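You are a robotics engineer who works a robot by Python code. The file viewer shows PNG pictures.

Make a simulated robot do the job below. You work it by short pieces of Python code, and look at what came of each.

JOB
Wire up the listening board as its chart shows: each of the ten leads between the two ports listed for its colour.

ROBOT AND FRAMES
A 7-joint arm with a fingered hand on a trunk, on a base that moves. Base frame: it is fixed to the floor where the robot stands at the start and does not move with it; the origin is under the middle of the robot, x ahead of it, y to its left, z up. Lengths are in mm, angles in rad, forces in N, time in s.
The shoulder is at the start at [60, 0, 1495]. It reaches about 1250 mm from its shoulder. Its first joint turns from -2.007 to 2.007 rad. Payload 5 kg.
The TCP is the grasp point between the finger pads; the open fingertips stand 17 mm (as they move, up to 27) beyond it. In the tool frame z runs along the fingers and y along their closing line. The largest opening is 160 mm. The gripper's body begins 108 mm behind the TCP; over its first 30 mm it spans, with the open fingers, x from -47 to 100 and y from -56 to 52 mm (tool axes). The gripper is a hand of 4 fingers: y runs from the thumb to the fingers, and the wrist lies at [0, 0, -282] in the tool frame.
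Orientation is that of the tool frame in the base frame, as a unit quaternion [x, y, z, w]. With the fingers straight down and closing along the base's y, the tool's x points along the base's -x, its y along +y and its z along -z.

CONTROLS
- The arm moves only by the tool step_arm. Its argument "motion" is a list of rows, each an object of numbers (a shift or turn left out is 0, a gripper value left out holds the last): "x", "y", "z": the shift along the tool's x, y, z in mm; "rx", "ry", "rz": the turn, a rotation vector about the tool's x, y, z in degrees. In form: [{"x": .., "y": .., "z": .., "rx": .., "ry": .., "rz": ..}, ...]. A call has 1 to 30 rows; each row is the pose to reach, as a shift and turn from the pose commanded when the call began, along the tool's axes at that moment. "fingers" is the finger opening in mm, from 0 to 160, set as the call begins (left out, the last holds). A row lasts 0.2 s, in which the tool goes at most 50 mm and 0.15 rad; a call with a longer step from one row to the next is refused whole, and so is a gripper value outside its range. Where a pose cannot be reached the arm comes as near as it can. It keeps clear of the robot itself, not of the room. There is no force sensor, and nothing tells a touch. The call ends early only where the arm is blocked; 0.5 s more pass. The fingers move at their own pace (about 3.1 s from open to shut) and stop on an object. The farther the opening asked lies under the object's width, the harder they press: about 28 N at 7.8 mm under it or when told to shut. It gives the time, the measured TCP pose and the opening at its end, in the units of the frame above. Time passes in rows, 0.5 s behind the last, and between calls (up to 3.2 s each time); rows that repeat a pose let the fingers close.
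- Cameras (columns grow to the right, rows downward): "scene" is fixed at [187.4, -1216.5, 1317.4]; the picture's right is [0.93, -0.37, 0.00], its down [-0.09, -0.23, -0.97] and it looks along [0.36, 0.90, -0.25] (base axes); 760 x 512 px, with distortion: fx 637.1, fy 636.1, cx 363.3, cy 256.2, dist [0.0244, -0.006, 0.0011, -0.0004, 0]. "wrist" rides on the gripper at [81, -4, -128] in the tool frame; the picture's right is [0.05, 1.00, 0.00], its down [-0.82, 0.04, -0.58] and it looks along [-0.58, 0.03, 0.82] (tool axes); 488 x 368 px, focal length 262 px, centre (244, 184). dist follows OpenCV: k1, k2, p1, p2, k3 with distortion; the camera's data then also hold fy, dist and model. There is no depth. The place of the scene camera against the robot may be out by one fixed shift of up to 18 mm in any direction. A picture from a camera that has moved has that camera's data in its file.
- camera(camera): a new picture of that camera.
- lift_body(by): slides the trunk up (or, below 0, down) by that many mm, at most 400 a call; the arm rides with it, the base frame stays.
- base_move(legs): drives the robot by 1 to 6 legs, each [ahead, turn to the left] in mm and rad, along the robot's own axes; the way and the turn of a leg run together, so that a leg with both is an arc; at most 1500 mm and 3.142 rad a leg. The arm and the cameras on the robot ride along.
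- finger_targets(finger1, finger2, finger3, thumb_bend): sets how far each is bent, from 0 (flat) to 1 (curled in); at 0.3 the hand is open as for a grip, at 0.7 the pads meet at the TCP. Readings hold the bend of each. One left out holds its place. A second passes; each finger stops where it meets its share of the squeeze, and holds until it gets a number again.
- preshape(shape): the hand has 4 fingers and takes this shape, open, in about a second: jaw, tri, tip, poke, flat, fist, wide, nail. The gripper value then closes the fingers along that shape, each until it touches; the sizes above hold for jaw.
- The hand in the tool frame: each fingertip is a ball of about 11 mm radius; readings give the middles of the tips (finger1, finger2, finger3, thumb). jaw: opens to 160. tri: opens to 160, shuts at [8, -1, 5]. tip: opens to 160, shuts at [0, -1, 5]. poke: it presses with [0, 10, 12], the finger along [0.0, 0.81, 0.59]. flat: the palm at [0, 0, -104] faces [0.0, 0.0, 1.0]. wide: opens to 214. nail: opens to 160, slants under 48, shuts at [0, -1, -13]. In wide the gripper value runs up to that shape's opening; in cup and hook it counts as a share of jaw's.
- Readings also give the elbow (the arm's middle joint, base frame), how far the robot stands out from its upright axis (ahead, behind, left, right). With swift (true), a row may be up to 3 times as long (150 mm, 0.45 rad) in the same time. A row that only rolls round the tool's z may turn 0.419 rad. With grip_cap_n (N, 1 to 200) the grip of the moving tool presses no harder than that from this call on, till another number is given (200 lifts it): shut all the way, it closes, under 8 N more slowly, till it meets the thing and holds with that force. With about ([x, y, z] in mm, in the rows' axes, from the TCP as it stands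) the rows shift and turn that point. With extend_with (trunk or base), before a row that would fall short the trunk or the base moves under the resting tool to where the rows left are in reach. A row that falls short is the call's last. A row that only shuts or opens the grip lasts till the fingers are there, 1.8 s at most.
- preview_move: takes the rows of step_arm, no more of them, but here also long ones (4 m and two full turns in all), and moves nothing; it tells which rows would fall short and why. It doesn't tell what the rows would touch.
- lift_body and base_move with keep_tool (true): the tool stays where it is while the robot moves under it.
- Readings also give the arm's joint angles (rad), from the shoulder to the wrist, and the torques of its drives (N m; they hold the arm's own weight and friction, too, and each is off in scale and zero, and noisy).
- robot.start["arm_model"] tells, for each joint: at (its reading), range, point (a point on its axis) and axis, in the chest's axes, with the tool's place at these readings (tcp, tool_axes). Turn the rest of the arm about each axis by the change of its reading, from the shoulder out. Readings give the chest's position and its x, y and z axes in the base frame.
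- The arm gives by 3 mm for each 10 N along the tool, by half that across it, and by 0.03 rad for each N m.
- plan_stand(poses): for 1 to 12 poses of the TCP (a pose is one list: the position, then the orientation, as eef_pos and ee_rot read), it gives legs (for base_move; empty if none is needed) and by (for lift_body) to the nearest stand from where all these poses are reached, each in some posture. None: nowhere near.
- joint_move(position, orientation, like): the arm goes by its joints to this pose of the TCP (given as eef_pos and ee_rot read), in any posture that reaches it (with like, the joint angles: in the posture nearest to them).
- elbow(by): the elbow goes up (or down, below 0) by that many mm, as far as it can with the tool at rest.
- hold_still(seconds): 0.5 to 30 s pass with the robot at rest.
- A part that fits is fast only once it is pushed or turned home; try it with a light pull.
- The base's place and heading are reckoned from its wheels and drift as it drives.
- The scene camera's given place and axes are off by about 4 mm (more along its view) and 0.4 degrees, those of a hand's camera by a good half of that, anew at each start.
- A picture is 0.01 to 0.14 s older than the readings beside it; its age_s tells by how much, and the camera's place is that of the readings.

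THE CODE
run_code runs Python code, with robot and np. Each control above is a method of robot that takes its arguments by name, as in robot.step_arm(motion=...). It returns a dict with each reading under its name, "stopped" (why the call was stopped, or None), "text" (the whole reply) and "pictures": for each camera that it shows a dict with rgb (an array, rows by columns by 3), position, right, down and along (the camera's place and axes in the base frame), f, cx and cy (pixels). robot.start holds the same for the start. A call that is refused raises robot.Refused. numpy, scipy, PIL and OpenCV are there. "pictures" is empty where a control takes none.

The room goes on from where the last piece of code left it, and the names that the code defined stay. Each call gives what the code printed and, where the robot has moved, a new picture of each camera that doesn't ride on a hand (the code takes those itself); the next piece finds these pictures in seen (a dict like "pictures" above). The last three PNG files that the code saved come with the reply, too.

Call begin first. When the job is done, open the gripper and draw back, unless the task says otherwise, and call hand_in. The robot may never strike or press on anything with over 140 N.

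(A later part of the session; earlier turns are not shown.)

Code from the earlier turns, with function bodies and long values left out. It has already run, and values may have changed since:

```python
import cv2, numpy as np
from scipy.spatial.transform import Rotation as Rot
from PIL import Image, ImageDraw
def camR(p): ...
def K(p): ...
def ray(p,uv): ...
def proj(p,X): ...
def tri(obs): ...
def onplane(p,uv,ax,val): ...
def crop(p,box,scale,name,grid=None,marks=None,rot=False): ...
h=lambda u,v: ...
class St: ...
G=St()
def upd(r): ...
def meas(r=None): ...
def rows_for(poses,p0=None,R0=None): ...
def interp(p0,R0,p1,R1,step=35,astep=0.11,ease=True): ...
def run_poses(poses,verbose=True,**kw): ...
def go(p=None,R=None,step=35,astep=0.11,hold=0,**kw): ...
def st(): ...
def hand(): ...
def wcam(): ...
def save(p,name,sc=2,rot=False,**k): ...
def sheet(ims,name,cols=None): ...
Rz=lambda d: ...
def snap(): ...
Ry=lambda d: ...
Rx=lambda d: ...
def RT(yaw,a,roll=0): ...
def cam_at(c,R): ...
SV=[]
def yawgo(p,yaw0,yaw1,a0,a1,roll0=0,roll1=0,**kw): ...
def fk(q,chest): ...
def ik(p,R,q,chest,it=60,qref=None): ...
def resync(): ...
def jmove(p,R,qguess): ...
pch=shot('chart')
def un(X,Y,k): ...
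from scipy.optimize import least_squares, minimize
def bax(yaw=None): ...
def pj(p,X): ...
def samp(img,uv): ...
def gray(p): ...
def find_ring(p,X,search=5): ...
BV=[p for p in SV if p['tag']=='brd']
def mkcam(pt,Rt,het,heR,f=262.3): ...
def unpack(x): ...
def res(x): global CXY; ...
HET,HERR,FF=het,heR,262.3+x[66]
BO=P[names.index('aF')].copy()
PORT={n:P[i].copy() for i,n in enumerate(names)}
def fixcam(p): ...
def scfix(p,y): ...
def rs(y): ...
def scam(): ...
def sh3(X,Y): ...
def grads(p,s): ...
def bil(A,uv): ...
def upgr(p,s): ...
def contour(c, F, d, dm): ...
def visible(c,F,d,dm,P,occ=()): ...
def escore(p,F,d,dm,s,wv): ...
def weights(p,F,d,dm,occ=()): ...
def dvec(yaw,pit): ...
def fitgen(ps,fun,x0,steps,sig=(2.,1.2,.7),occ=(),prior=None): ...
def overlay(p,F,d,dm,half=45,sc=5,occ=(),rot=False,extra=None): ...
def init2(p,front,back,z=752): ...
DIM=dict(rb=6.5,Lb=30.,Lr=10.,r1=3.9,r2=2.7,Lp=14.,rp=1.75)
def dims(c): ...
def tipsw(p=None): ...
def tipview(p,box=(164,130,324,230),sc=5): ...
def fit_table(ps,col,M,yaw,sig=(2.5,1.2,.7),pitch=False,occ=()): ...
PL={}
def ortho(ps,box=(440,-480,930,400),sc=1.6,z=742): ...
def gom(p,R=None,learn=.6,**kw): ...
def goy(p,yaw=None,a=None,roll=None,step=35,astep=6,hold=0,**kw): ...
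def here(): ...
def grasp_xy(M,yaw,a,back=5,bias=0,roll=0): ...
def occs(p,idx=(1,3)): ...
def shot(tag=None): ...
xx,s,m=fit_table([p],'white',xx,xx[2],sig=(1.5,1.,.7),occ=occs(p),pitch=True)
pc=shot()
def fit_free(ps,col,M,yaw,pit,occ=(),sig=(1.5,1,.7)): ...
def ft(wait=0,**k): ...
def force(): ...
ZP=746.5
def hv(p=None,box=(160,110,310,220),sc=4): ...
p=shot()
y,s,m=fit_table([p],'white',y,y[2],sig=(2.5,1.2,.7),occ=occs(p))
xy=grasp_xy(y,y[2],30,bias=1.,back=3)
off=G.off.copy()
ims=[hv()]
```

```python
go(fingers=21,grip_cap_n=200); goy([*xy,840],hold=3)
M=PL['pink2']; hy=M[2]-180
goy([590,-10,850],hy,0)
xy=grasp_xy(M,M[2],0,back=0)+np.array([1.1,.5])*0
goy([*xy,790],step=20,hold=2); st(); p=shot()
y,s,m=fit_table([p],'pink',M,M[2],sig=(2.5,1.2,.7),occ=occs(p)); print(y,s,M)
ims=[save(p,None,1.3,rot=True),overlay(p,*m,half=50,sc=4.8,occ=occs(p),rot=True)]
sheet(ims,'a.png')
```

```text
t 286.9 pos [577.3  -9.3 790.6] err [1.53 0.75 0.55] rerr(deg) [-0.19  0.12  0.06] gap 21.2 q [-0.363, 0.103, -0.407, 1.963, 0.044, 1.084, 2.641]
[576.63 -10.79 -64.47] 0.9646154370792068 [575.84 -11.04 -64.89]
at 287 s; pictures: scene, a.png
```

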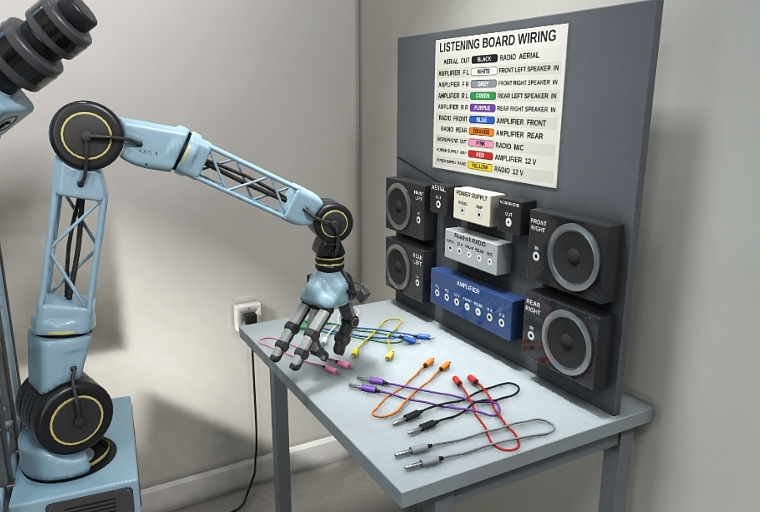

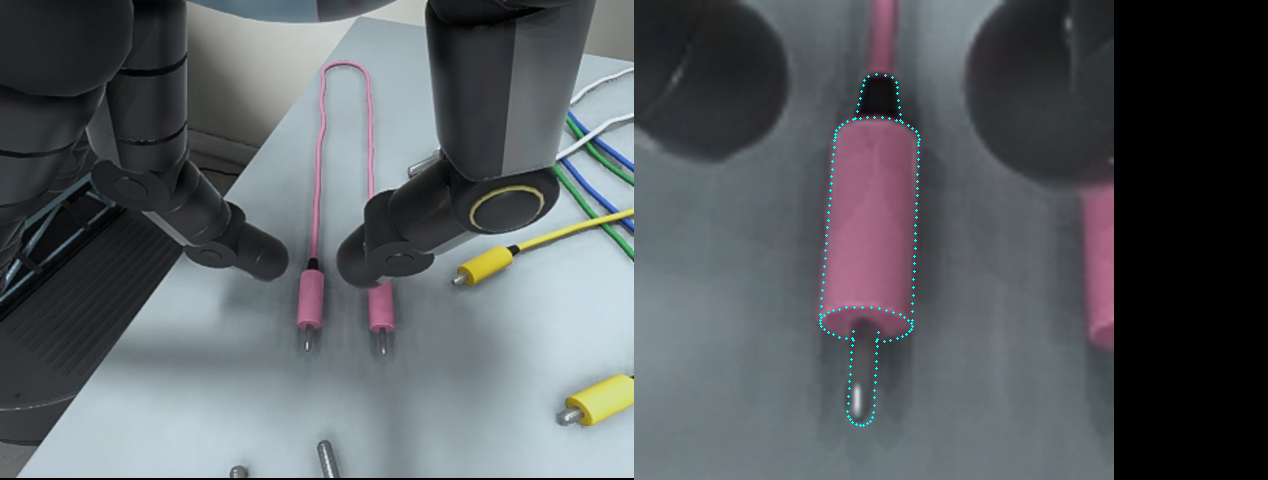

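```python
left=lambda yaw:np.array([-np.sin(np.radians(yaw)),np.cos(np.radians(yaw)),0])
L=left(hy); c=np.r_[y[:2],0]+L*(1.2+3)
goy([*c[:2],768],step=10,hold=2); off=G.off.copy()
for z in (761,759,757,755):
    go(np.array([*c[:2],z])-off,step=6,hold=2); print(z,meas()[0],force(),tipsw()[:,2])
zt=meas()[0][2]
ims=[hv(box=(150,110,320,240))]
go(np.array([*c[:2],zt+1.5])-off,hold=1); go(G.p+L*30,step=5,hold=2); ims.append(hv(box=(150,110,320,240)))
go(G.p-L*4+[0,0,-3],step=5,hold=2); st()
go(fingers=0,grip_cap_n=5,hold=8); hand(); ims.append(hv(box=(150,110,320,240)))
go(G.p+[0,0,24],step=6,hold=2); hand(); ims.append(hv(box=(150,110,320,240)))
sheet(ims,'a.png',2)
```

```text
761 [574.  -12.5 760.5] [ -0.05 -20.89   0.09 -18.51  -0.28  -0.08   0.13] [776.19 754.17 776.06 756.62]
759 [573.2 -12.5 759.1] [ -0.41 -20.13  -0.16 -18.49  -0.23   0.01   0.24] [774.79 752.77 774.66 755.22]
757 [573.6 -12.3 759.4] [ -0.15 -18.19  -0.55 -17.28  -0.46  -0.01   0.15] [774.84 753.03 774.78 755.56]
755 [573.6 -12.2 759.1] [ -0.67 -15.8    0.71 -14.8   -0.17   0.29   0.13] [773.64 753.09 773.57 755.43]
t 294.9 pos [548.4 -22.  758.5] err [0.35 1.13 1.15] rerr(deg) [-0.1   0.06  0.06] gap 21.3 q [-0.349, 0.079, -0.412, 2.068, 0.035, 1.002, 2.623]
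tip gap 6.5 bend [0.21, 0.7, 0.22, 0.68] tips [[29.9, 101.4, 0.9], [0.2, 12.4, 5.6], [-30.4, 101.7, 0.5], [-0.3, -17.3, 4.3]]
tip gap 0.1 bend [0.1, 0.71, 0.08, 0.7] tips [[30.2, 116.7, -8.3], [0.0, 6.9, 6.2], [-30.2, 117.5, -9.0], [-0.2, -11.2, 4.0]]
at 299 s; pictures: scene, a.png
```

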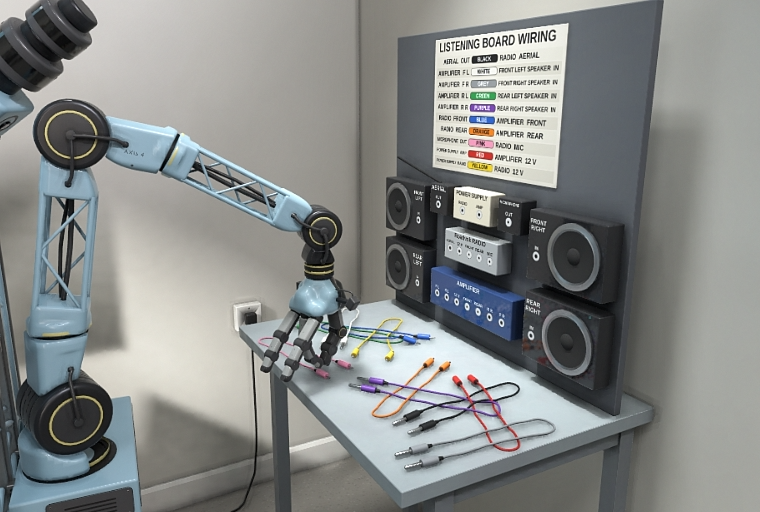

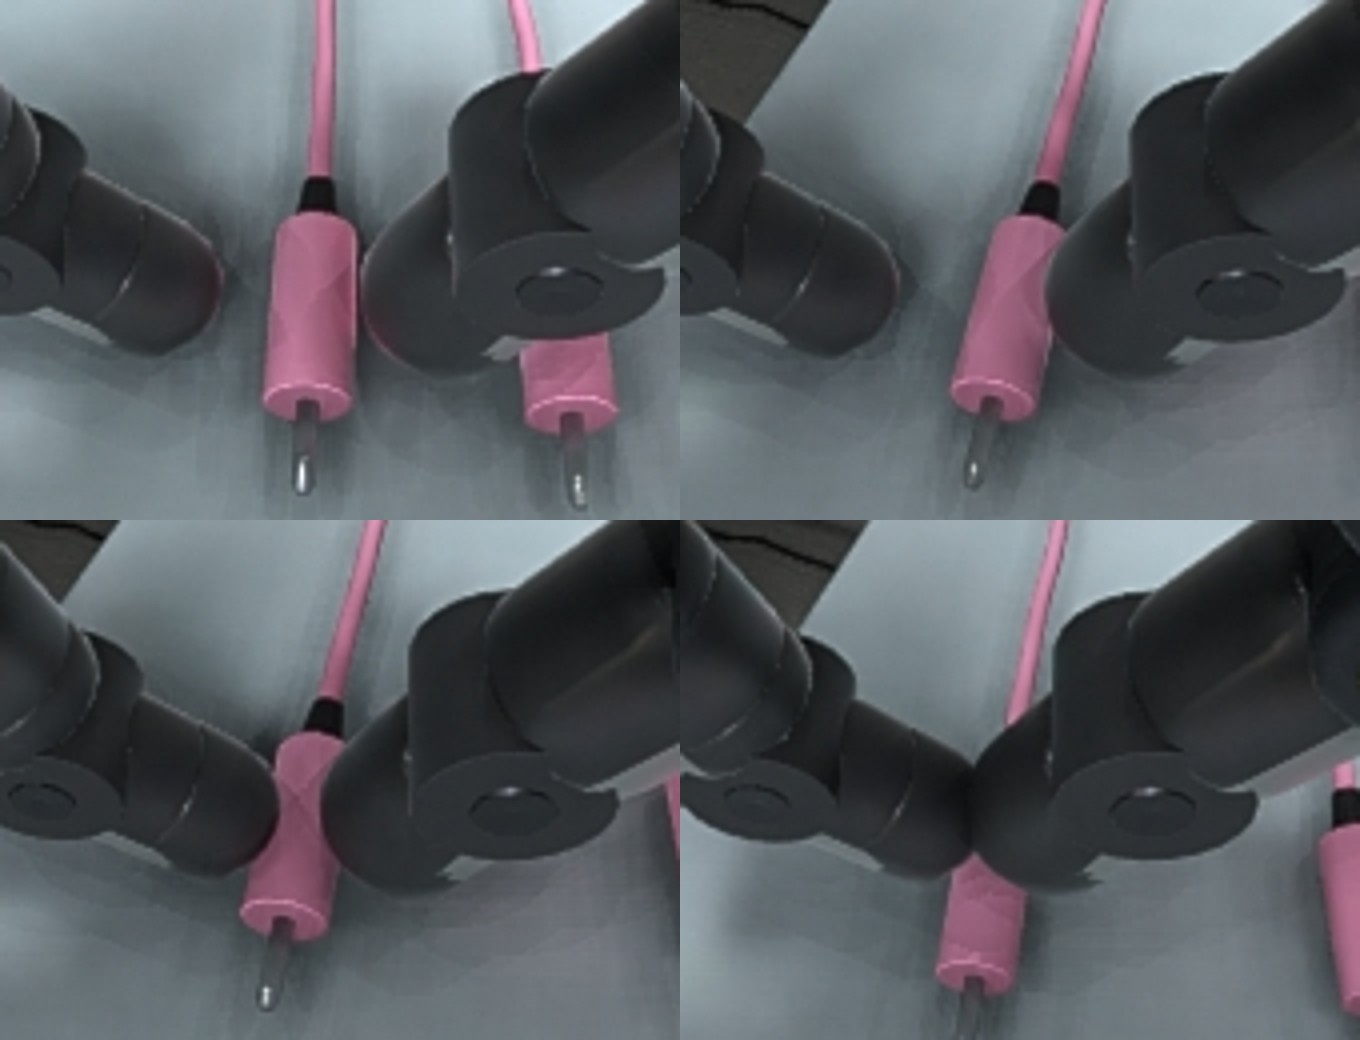

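```python
go(G.p+[0,0,15]); upd(robot.preshape(shape='nail')); go(fingers=23,grip_cap_n=200,hold=12); hand()
p=shot(); y0=np.r_[c[:2]+L[:2]*27,y[2]-7]
y,s,m=fit_table([p],'pink',y0,y0[2],sig=(3,2,1.2,.7),occ=occs(p)); print(y,s,y0)
ims=[overlay(p,*m,half=65,sc=4,occ=occs(p),rot=True)]
hy=y[2]-180; L=left(hy); c=np.r_[y[:2],0]+L*1.2
goy([*c[:2],752],hy,0,step=10,hold=2); off=G.off.copy()
for z in (745,743,741,739):
    go(np.array([*c[:2],z])-off,step=6,hold=2); print(z,meas()[0],force(),tipsw()[:,2])
ims.append(hv(box=(150,110,320,240)))
go(fingers=0,grip_cap_n=5,hold=5); hand(); ims.append(hv(box=(150,110,320,240)))
go(G.p+[0,0,32],step=8,hold=2); hand(); ims.append(hv(box=(150,110,320,240)))
sheet(ims,'a.png',2)
```

```text
nail gap 22.1 bend [0.01, 0.7, 0.02, 0.55] tips [[29.5, 124.6, -15.4], [-0.2, 22.1, -11.5], [-30.0, 125.6, -14.4], [0.0, -23.7, -14.5]]
[552.02 -22.31 -70.32] 0.8666936164724711 [548.38 -24.03 -71.47]
745 [551.9 -22.1 745.7] [ -0.13 -19.66  -0.27 -17.51  -0.26   0.12   0.13] [761.67 757.3  760.64 760.1 ]
743 [552.4 -22.1 743.1] [ -0.45 -19.36  -0.2  -17.73  -0.33   0.13   0.21] [759.07 754.7  758.04 757.5 ]
741 [552.2 -22.1 741.4] [ -0.65 -19.8   -0.76 -17.55  -0.34   0.03   0.24] [757.37 753.   756.34 755.8 ]
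739 [552.  -21.7 739.6] [ -0.77 -20.04  -0.48 -17.77  -0.29   0.08   0.17] [755.57 751.2  754.54 754.  ]
nail gap 5.8 bend [0.13, 0.74, 0.22, 0.58] tips [[30.1, 110.2, -2.7], [0.6, 11.9, -11.1], [-29.8, 100.9, 0.9], [0.1, -18.4, -14.4]]
nail gap 5.7 bend [0.13, 0.74, 0.23, 0.58] tips [[30.1, 110.2, -2.7], [0.6, 11.9, -11.1], [-29.7, 100.3, 2.0], [0.2, -16.9, -13.9]]
at 314 s; pictures: scene, a.png
```

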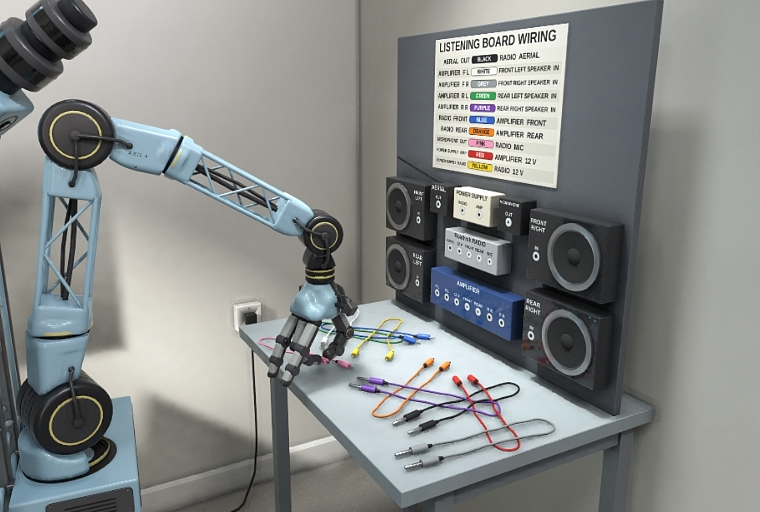

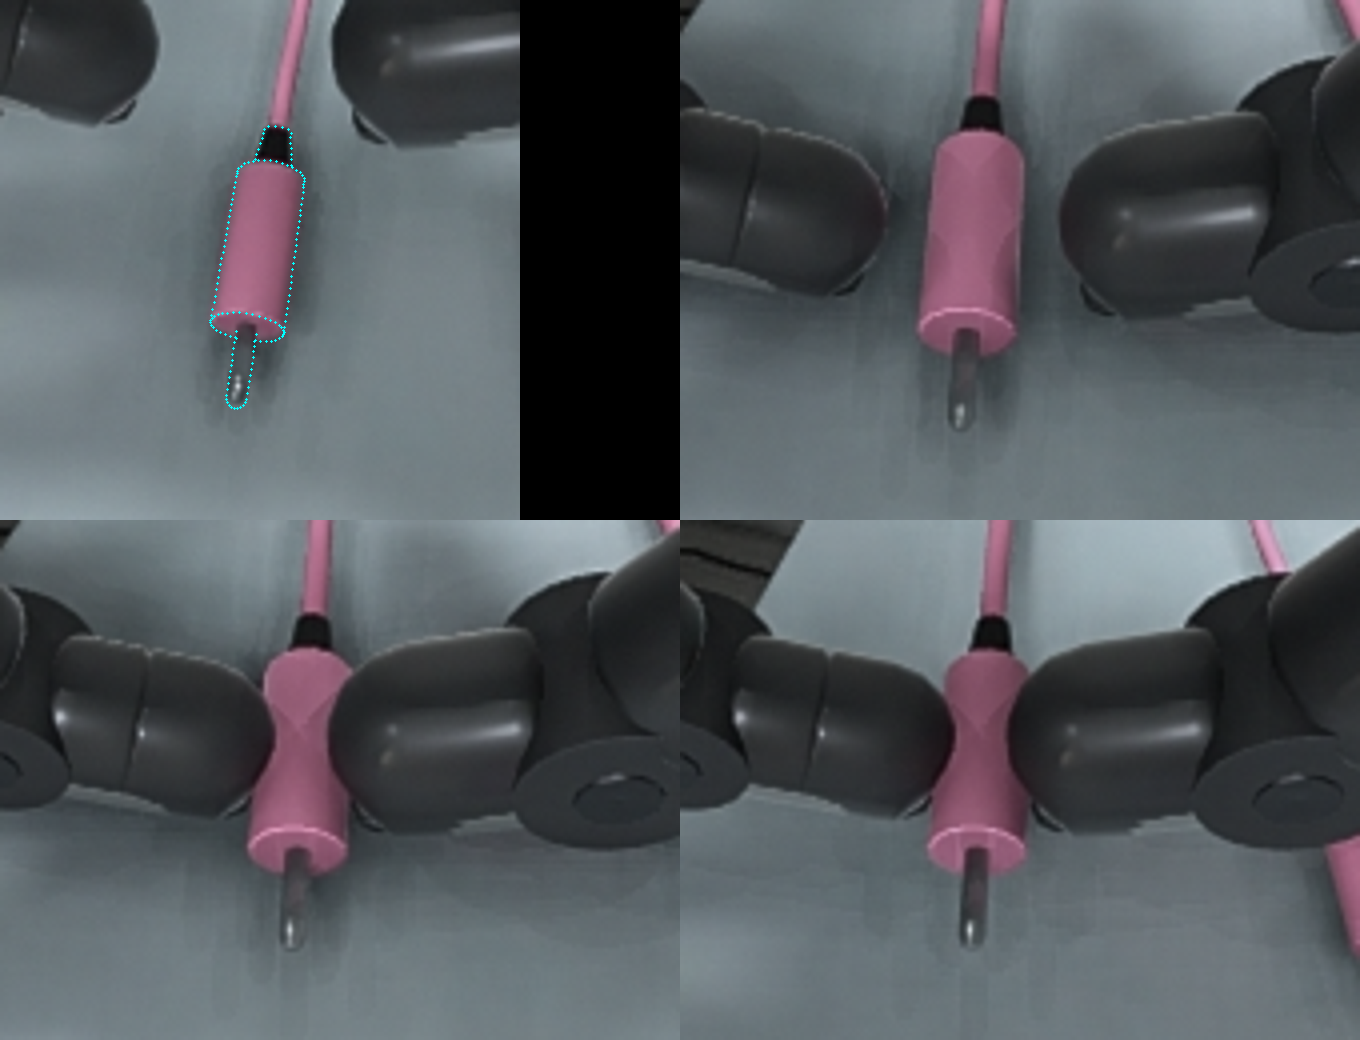

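```python
def tooldir(th,ph):  # th: angle from -x towards +z (deg), ph: towards +y
    t,f=np.radians(th),np.radians(ph); return np.array([-np.cos(t)*np.cos(f),np.sin(f),np.sin(t)*np.cos(f)])
def occs2(p,slant=None):
    pm,Rm=p['meas'];t=np.array(p['tips']);out=[]
    nail=t[1][2]<-6
    for i,r,dv in ((1,10.4,(.97,-.24) if nail else (.77,-.64)),(3,12.9,(-.95,-.3) if nail else (-.5,-.86))):
        for s in (0,6,12,18,24): out.append((pm+Rm.apply(t[i]+s*np.array([0,dv[0],dv[1]])),r+(1 if s>12 else 0)))
    return out
occs=occs2
def fit_hand(p,col,x0,sig=(2,1.2,.7),prior=None,ps=None):
    pm,Rm=p['meas'];dm=dims(col)
    def fun(x):
        d=Rm.apply(tooldir(x[3],x[4])); return pm+Rm.apply(x[:3])+15*d,d,dm
    x,s=fitgen(ps or [p],fun,x0,[1,1,1,2,2],sig=sig,occ=occs(p),prior=prior); return x,s,fun(x)
ims=[]
p=SV[-1]; h_,s,m=fit_hand(p,'pink',[0,-2,-6,180,0]); print(h_,s); ims.append(overlay(p,*m,half=55,sc=4.5,occ=occs(p),rot=True))
for cap in (12,28):
    go(fingers=0,grip_cap_n=cap,hold=8); hand(); p=shot(); h_,s,m=fit_hand(p,'pink',h_); print(h_,s); ims.append(overlay(p,*m,half=55,sc=4.5,occ=occs(p),rot=True))
sheet(ims,'a.png')
```

```text
[ -2.68  -1.62  -3.79 180.95   0.25] 1.1504218664904224
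nail gap 4.5 bend [0.26, 0.74, 0.27, 0.59] tips [[29.7, 94.7, 4.2], [-0.3, 11.4, -12.4], [-30.5, 94.3, 5.2], [0.2, -16.9, -13.9]]
[ -2.97  -1.95  -3.34 180.56   0.37] 1.2069039483266162
nail gap 3.2 bend [0.27, 0.74, 0.26, 0.86] tips [[29.7, 94.7, 4.2], [-0.3, 11.4, -12.4], [-29.9, 95.2, 4.7], [0.3, -16.6, -14.5]]
[ -3.09  -1.73  -3.02 180.41   0.39] 1.1941496371254108
at 318 s; pictures: scene, a.png
```

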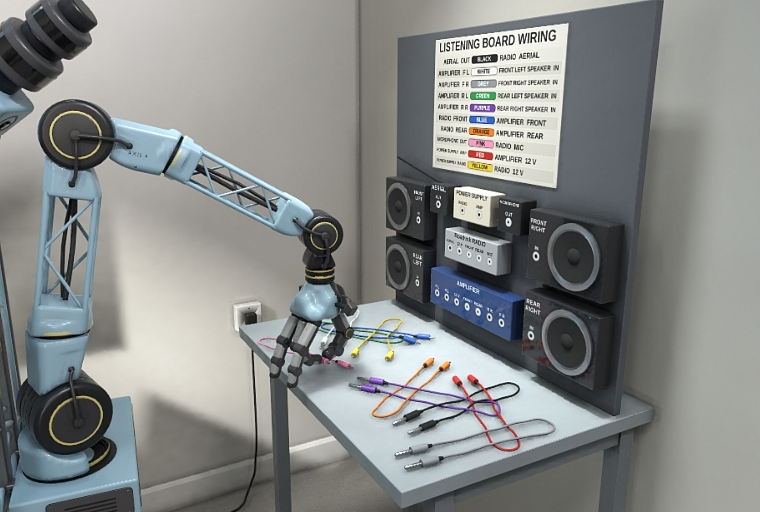

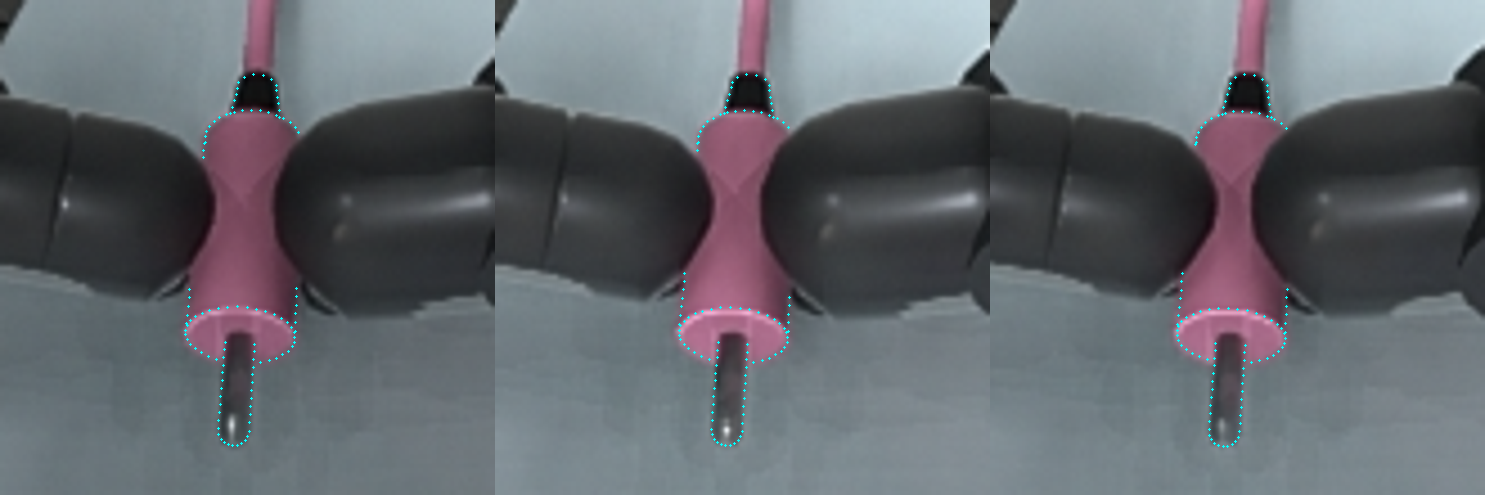

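```python
go(fingers=0,grip_cap_n=10)
def plug_to_tcp(C,R,h): return np.array(C)-R.apply(h[:3])
hh=np.array([-.5,-1.8,-5.5])   # body centre in the tool
S=np.r_[PL['purple1'][:2],ZP]; pyaw=PL['purple1'][2]-90; th=15.3
d=dvec(pyaw,-th); up=dvec(pyaw,90-th)
C=S+up*9.8+d*(6.5+15); print(C)
hy=pyaw-180
R=RT(hy,th); print(R.apply([1,0,0]),d)
P_=plug_to_tcp(C,R,hh)
goy(here()+[0,0,20]); goy(P_+[0,0,35],hy,th,step=20,astep=5); goy(P_+[0,0,12],step=8,hold=2); st()
p=shot(); h_,s,m=fit_hand(p,'pink',h_); print(h_,s)
y,s,m2=fit_table([p],'purple',PL['purple1'],PL['purple1'][2],occ=occs(p)); print(y,s,PL['purple1'])
sc=scam(); c=proj(sc,C)
sheet([save(p,None,1.5,rot=True),crop(sc,(c[0]-70,c[1]-70,c[0]+70,c[1]+40),5,None)],'a.png')
```

```text
[660.18 -82.98 750.28]
[ 0.69  0.67 -0.26] [ 0.69  0.67 -0.26]
t 326.2 pos [660.7 -85.2 760.7] err [ 0.88 -0.15  4.64] rerr(deg) [-0.69 -1.23 -0.65] gap 2.9 q [-0.126, 0.377, -0.22, 1.682, -0.14, 1.248, 0.78]
[ -2.88  -2.09  -1.41 180.74   0.53] 1.1000101862291316
[ 659.04 -113.39  117.45] 0.8126713547097245 [643.48 -99.27 134.29]
at 326 s; pictures: scene, a.png
```

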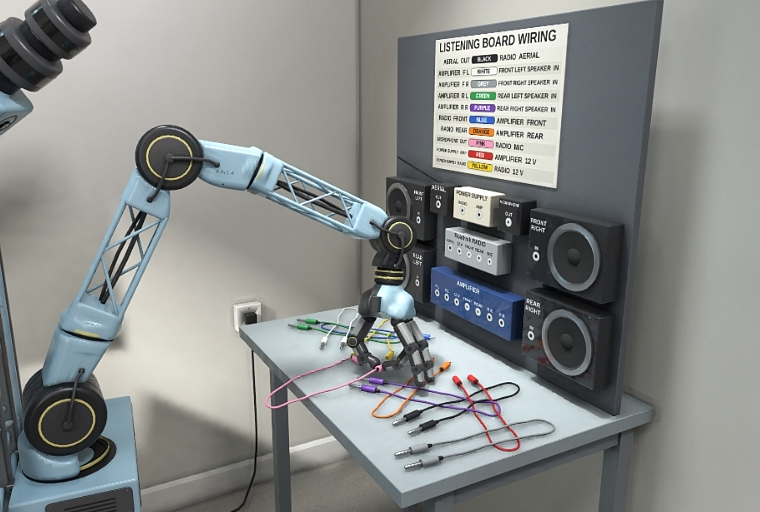

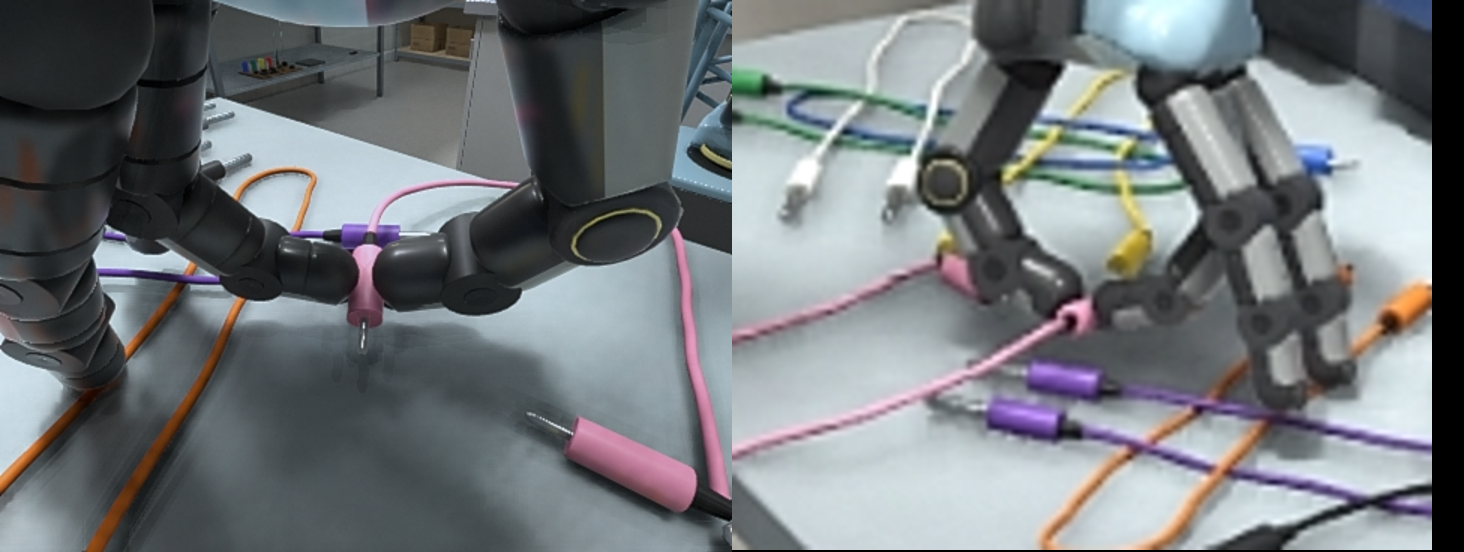

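```python
G.off=np.array([1.2,.3,.6])
goy(P_+[0,0,30],step=8); hand()
ft(1,finger1=0,finger3=0); hand()
p=shot(); h_,s,m=fit_hand(p,'pink',h_); print(h_,s)
goy(P_+[0,0,10],step=8,hold=2); st(); hand(); p=shot(); h_,s,m=fit_hand(p,'pink',h_); print(h_,s)
sc=scam(); c=proj(sc,C)
sheet([save(p,None,1.5,rot=True),crop(sc,(c[0]-130,c[1]-70,c[0]+70,c[1]+60),4.2,None)],'a.png')
```

```text
nail gap 2.9 bend [0.27, 0.74, 0.27, 0.59] tips [[29.9, 94.8, 5.4], [0.5, 11.2, -10.9], [-29.7, 93.0, 4.3], [0.5, -17.1, -14.2]]
fingers gap 117.5 bend [0.13, 0.74, 0.13, 0.59] tips [[29.3, 112.5, -5.1], [0.5, 11.2, -10.9], [-29.8, 111.8, -5.0], [0.0, -16.1, -14.6]]
[ -2.02  -2.07  -2.71 180.49   0.41] 1.0933445263124144
t 330.2 pos [661.  -85.1 754.8] err [ 1.74 -0.38  0.04] rerr(deg) [-0.04  0.05 -0.32] gap 117.5 q [-0.117, 0.393, -0.216, 1.672, -0.126, 1.264, 0.761]
fingers gap 117.5 bend [0.13, 0.74, 0.13, 0.59] tips [[29.3, 112.5, -5.1], [0.5, 11.2, -10.9], [-29.8, 111.8, -5.0], [0.0, -16.1, -14.6]]
[ -2.39  -2.13  -2.07 181.11   0.32] 0.937129485610494
at 330 s; pictures: scene, a.png
```

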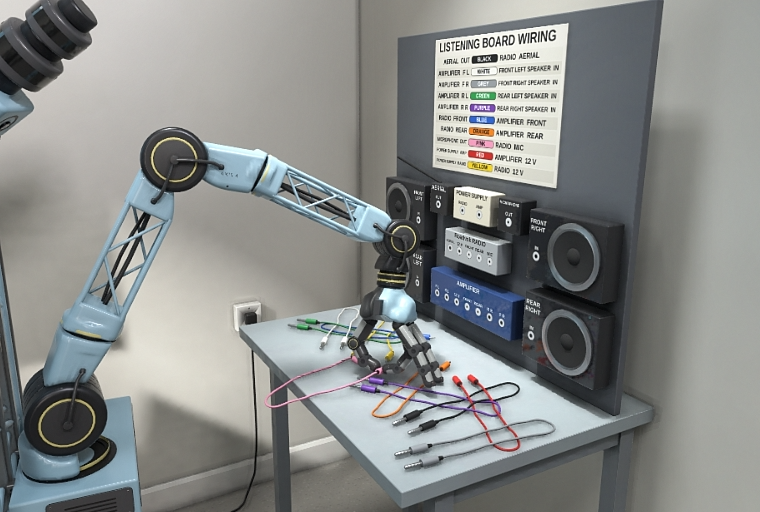

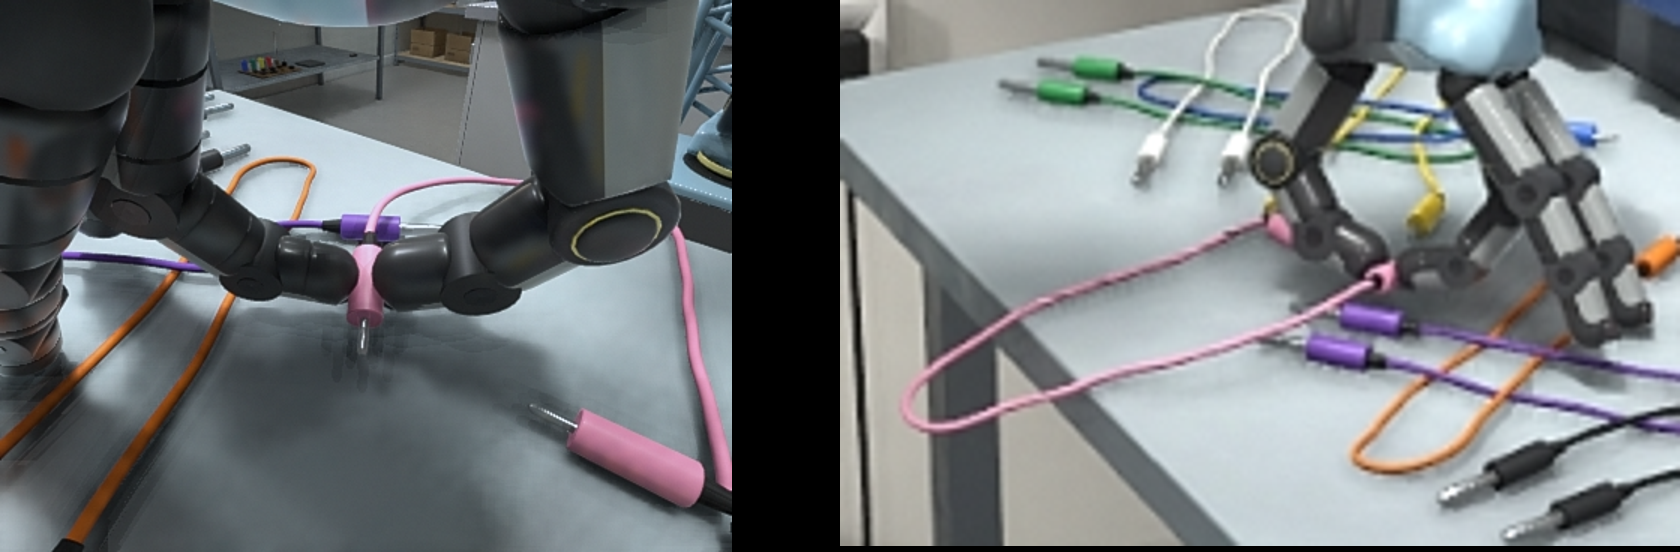

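```python
ft(1,finger1=0,finger3=0); hand()
off=G.off.copy()
go(P_+[0,0,0.5]-off,step=4,hold=2); st(); print(force()); hand()
ims=[hv(box=(150,110,320,240))]
go(fingers=24,grip_cap_n=200,hold=4); hand(); ims.append(hv(box=(150,110,320,240)))
go(G.p+[0,0,35],step=8,hold=2); p=shot(); 
y,s,m=fit_free([p],'pink',C,pyaw,-th,occ=occs(p),sig=(3,2,1.2,.7)); print(y,s,C); ims.append(overlay(p,*m,half=65,sc=4,occ=occs(p),rot=True))
sc=scam(); c=proj(sc,C); ims.append(crop(sc,(c[0]-90,c[1]-60,c[0]+50,c[1]+45),4.8,None))
sheet(ims,'a.png',2)
```

```text
fingers gap 129.0 bend [0.02, 0.74, 0.02, 0.59] tips [[30.2, 124.2, -14.7], [0.5, 11.2, -10.9], [-29.1, 123.6, -14.8], [0.0, -16.1, -14.6]]
t 333.2 pos [660.  -85.1 745.7] err [ 0.87 -0.46  0.42] rerr(deg) [-0.04  0.05 -0.32] gap 129.0 q [-0.117, 0.4, -0.216, 1.684, -0.126, 1.246, 0.763]
[ -0.49 -31.21  -0.84 -18.11  -0.6    0.25   0.29]
fingers gap 129.0 bend [0.02, 0.74, 0.02, 0.59] tips [[30.2, 124.2, -14.7], [0.5, 11.3, -12.0], [-29.1, 123.6, -14.8], [0.0, -16.1, -14.6]]
nail gap 24.5 bend [0.02, 0.69, 0.02, 0.54] tips [[29.1, 123.9, -15.2], [-0.4, 23.3, -12.0], [-30.4, 125.5, -14.6], [0.3, -24.4, -14.2]]
[661.71 -83.97 742.58   5.77  -9.18] 1.0738800242850572 [660.18 -82.98 750.28]
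at 337 s; pictures: scene, a.png
```

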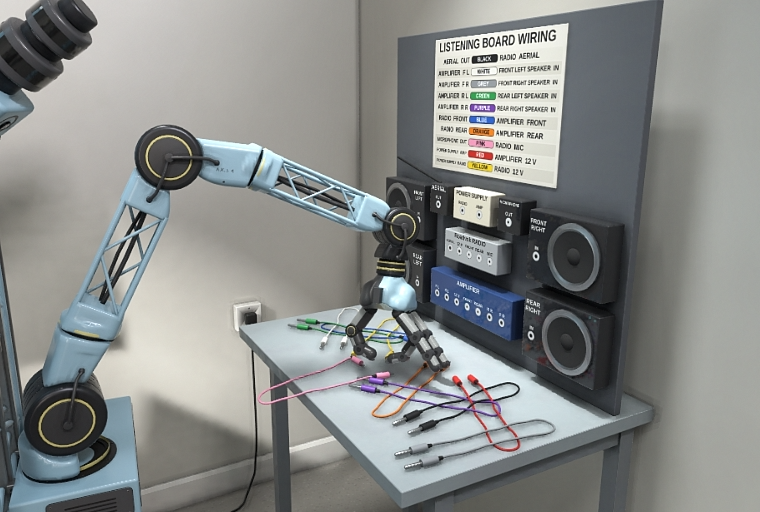

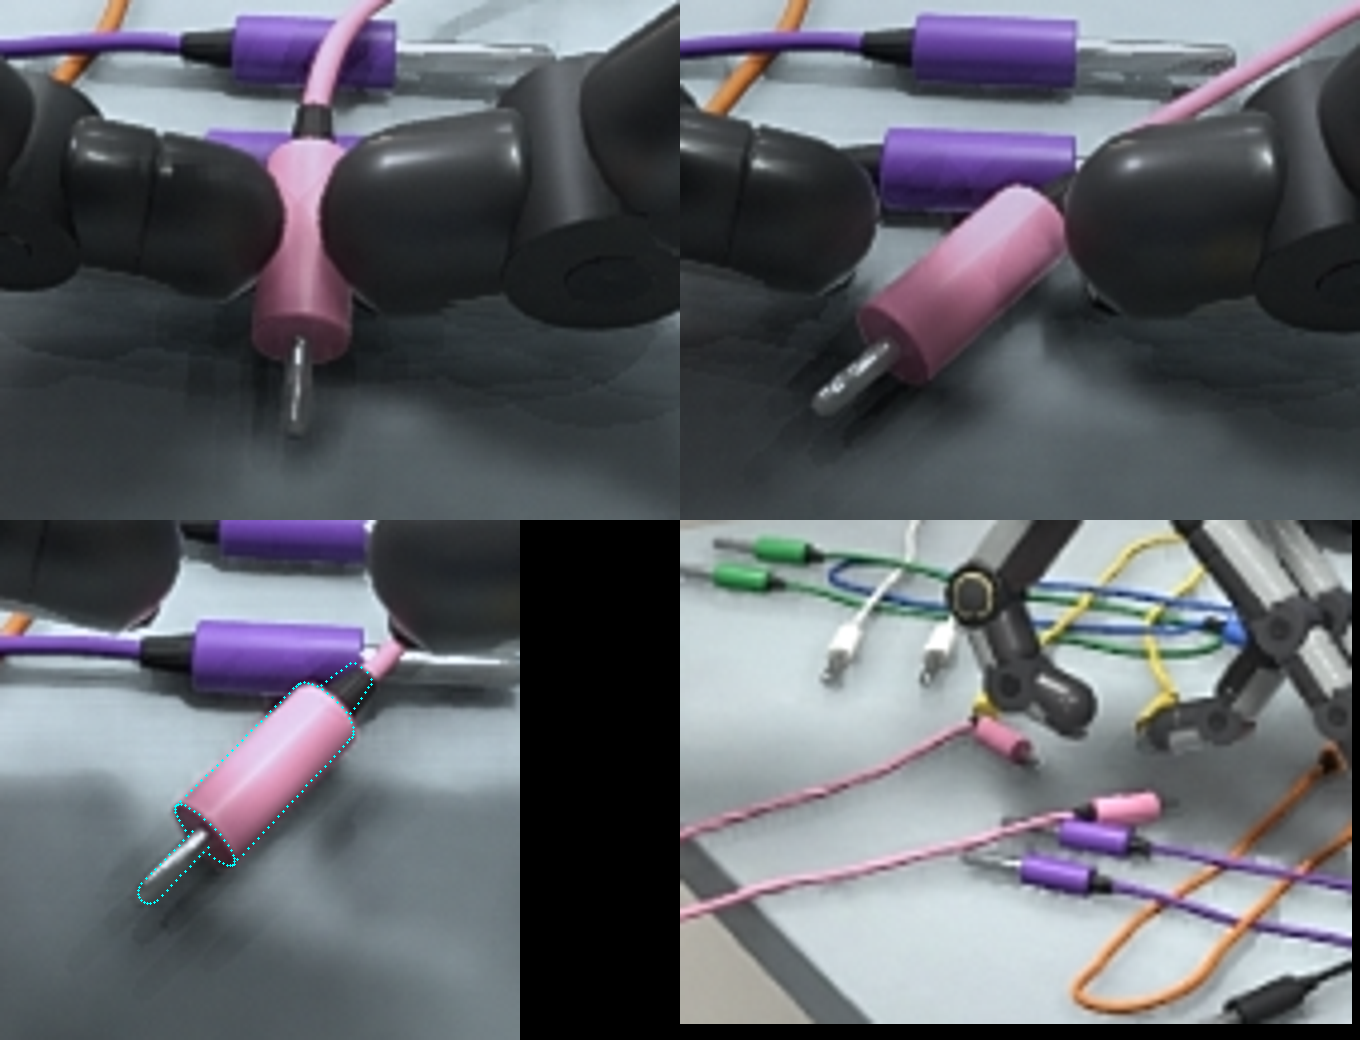

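```python
def survey(pts,z=1040):
    out=[];R=RT(-180,-35)
    for xy_ in pts:
        goy(cam_at([*xy_,z],R),-180,-35,0,hold=2); out.append(shot('tab'))
    return out
goy(here()+[0,0,100]); upd(robot.preshape(shape='wide'))
TS=survey([(660,-230),(640,-80),(640,60),(660,200)])
ortho(TS,box=(400,-480,930,400)).save('a.png')
```

```text
at 347 s; pictures: scene, a.png
```

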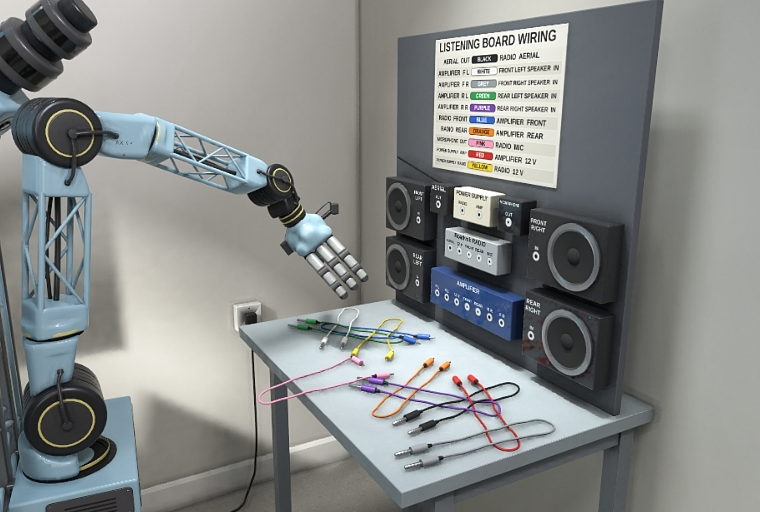

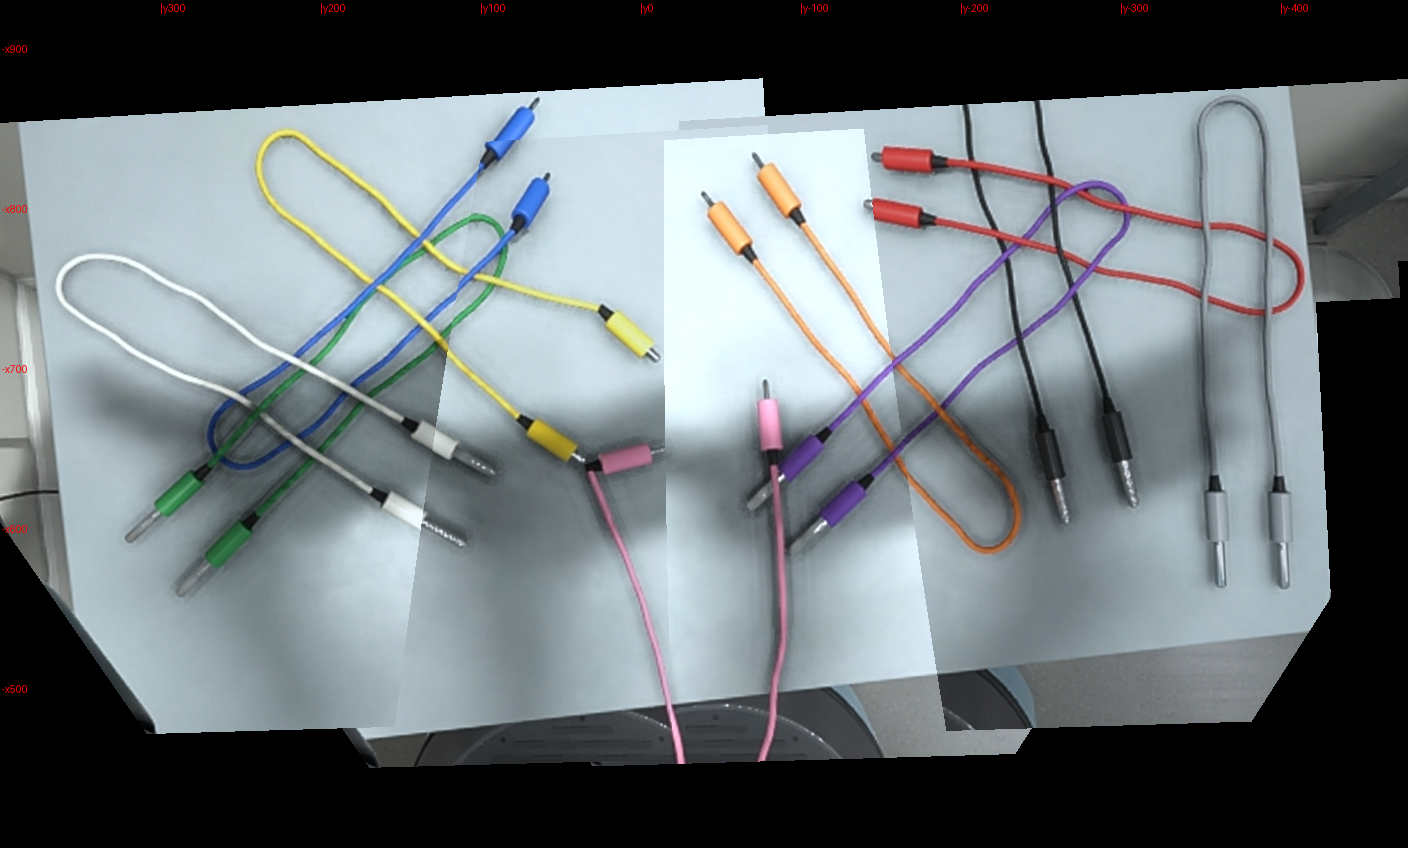

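```python
n_,l_,u_=bax()
def B2W(n,l,u): return BO+np.multiply.outer(n,n_)+np.multiply.outer(l,l_)+np.multiply.outer(u,u_)
def W2B(X): return (np.asarray(X)-BO)@np.array([n_,l_,u_]).T
def loc_board(p,names_=None,search=5,verbose=False):
    ob=[(n,find_ring(p,PORT[n],search)) for n in (names_ or PORT)]; ob=[(n,r[0]) for n,r in ob if r]
    pm,Rm=p['meas']
    if not ob: return pm,Rm,0,0
    Xs=np.array([PORT[n] for n,_ in ob]);uv=np.array([o for _,o in ob])
    def f(y): return np.r_[((pj(mkcam(pm+y[:3],Rot.from_rotvec(y[3:])*Rm,HET,HERR,FF),Xs)-uv)/.06).ravel(),y[:3]/.7,y[3:]/.002]
    y=least_squares(f,np.zeros(6),loss='soft_l1').x; r=f(y)[:-6]*.06
    if verbose: print('loc',len(ob),y[:3],np.degrees(y[3:]),'rms',round(r.std(),3))
    p['meas0']=p['meas']; p['meas']=(pm+y[:3],Rot.from_rotvec(y[3:])*Rm); fixcam(p); return (*p['meas'],len(ob),r.std())
for p in BV: loc_board(p)
def rect(p,n0=0,box=(-400,-110,400,300),sc=2):
    ls=np.arange(box[2],box[0],-1/sc);us=np.arange(box[3],box[1],-1/sc);U,Lg=np.meshgrid(us,ls,indexing='ij')
    uv=pj(p,B2W(np.full_like(U,n0),Lg,U)).astype(np.float32); return cv2.remap(p['rgb'],uv[...,0],uv[...,1],cv2.INTER_CUBIC)
A=rect(BV[1]);A[:,:520]=rect(BV[0])[:,:520];A[:,1000:]=rect(BV[2])[:,1000:];A[:,1250:]=rect(BV[3])[:,1250:]
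im=Image.fromarray((255*(A/255.)**.6).astype(np.uint8));dr=ImageDraw.Draw(im)
for l in range(-400,400,50): dr.line([(400-l)*2,0,(400-l)*2,12],fill=(255,0,0));dr.text(((400-l)*2+2,12),str(l),fill=(255,0,0))
for u in range(-100,300,50): dr.line([0,(300-u)*2,12,(300-u)*2],fill=(255,0,0));dr.text((14,(300-u)*2-5),str(u),fill=(255,0,0))
im.save('a.png')
# chart corner -> panel depth
print(W2B(tri([(BV[0],un(329,102,0)),(pch,(487-(103/2.5),367-(778/2.5)))])[0]),W2B(tri([(BV[2],un(477,720,2)),(BV[3],un(1079,713,3))])[0]))
```

```text
[ 40.14 209.41 297.4 ] [  42.74 -210.05  299.76]
at 347 s; pictures: a.png
```

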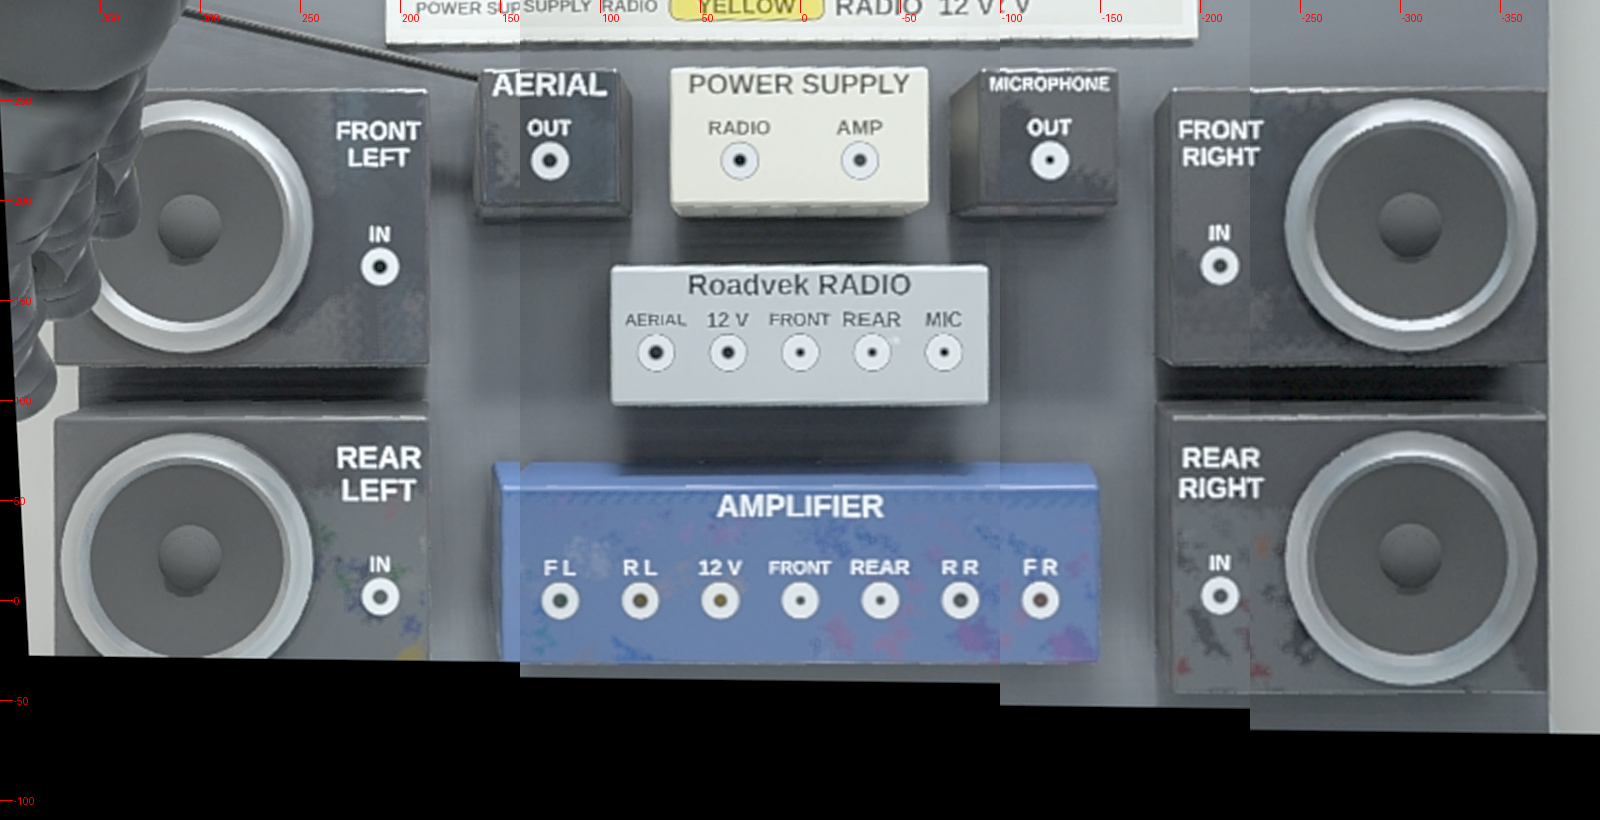

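```python
DIM['rb']=6.4
def fit_top(col,M,yaw,ps=None,**k):
    ps=ps or TS; p=min(ps,key=lambda q:np.linalg.norm(pj(q,[M[0],M[1],ZP])-[244,150]))
    return fit_table([p],col,M,yaw,**k)+(p,)
y,s,m,p=fit_top('pink',(665,-80),3); print(y,s)
goy([640,-40,880],-90,-10); upd(robot.preshape(shape='nail')); go(fingers=28,hold=10)
hy=y[2]+24; c=np.r_[y[:2],0]+dvec(y[2],0)*0+left(hy)*1.2
goy([*c[:2],830],hy,0,4); goy([*c[:2],765],step=15,hold=2); st(); hand(); p=shot()
y2,s,m=fit_table([p],'pink',y,y[2],occ=occs(p)); print(y2,s)
sheet([save(p,None,1.5,rot=True),overlay(p,*m,half=55,sc=5,occ=occs(p),rot=True)],'a.png')
```

```text
[664.11 -80.67   6.02] 1.1574083874204357
t 363.2 pos [662.8 -78.6 765.6] err [0.89 0.72 0.86] rerr(deg) [0.2  0.28 0.25] gap 29.2 q [0.389, 0.318, 0.288, 1.742, -0.033, 1.14, -2.196]
nail gap 29.2 bend [0.01, 0.68, 0.03, 0.53] tips [[30.3, 124.8, -14.6], [0.2, 25.0, -12.0], [-30.1, 122.3, -11.8], [-0.7, -26.7, -14.5]]
[665.44 -80.34   3.66] 1.316896076548669
at 363 s; pictures: scene, a.png
```

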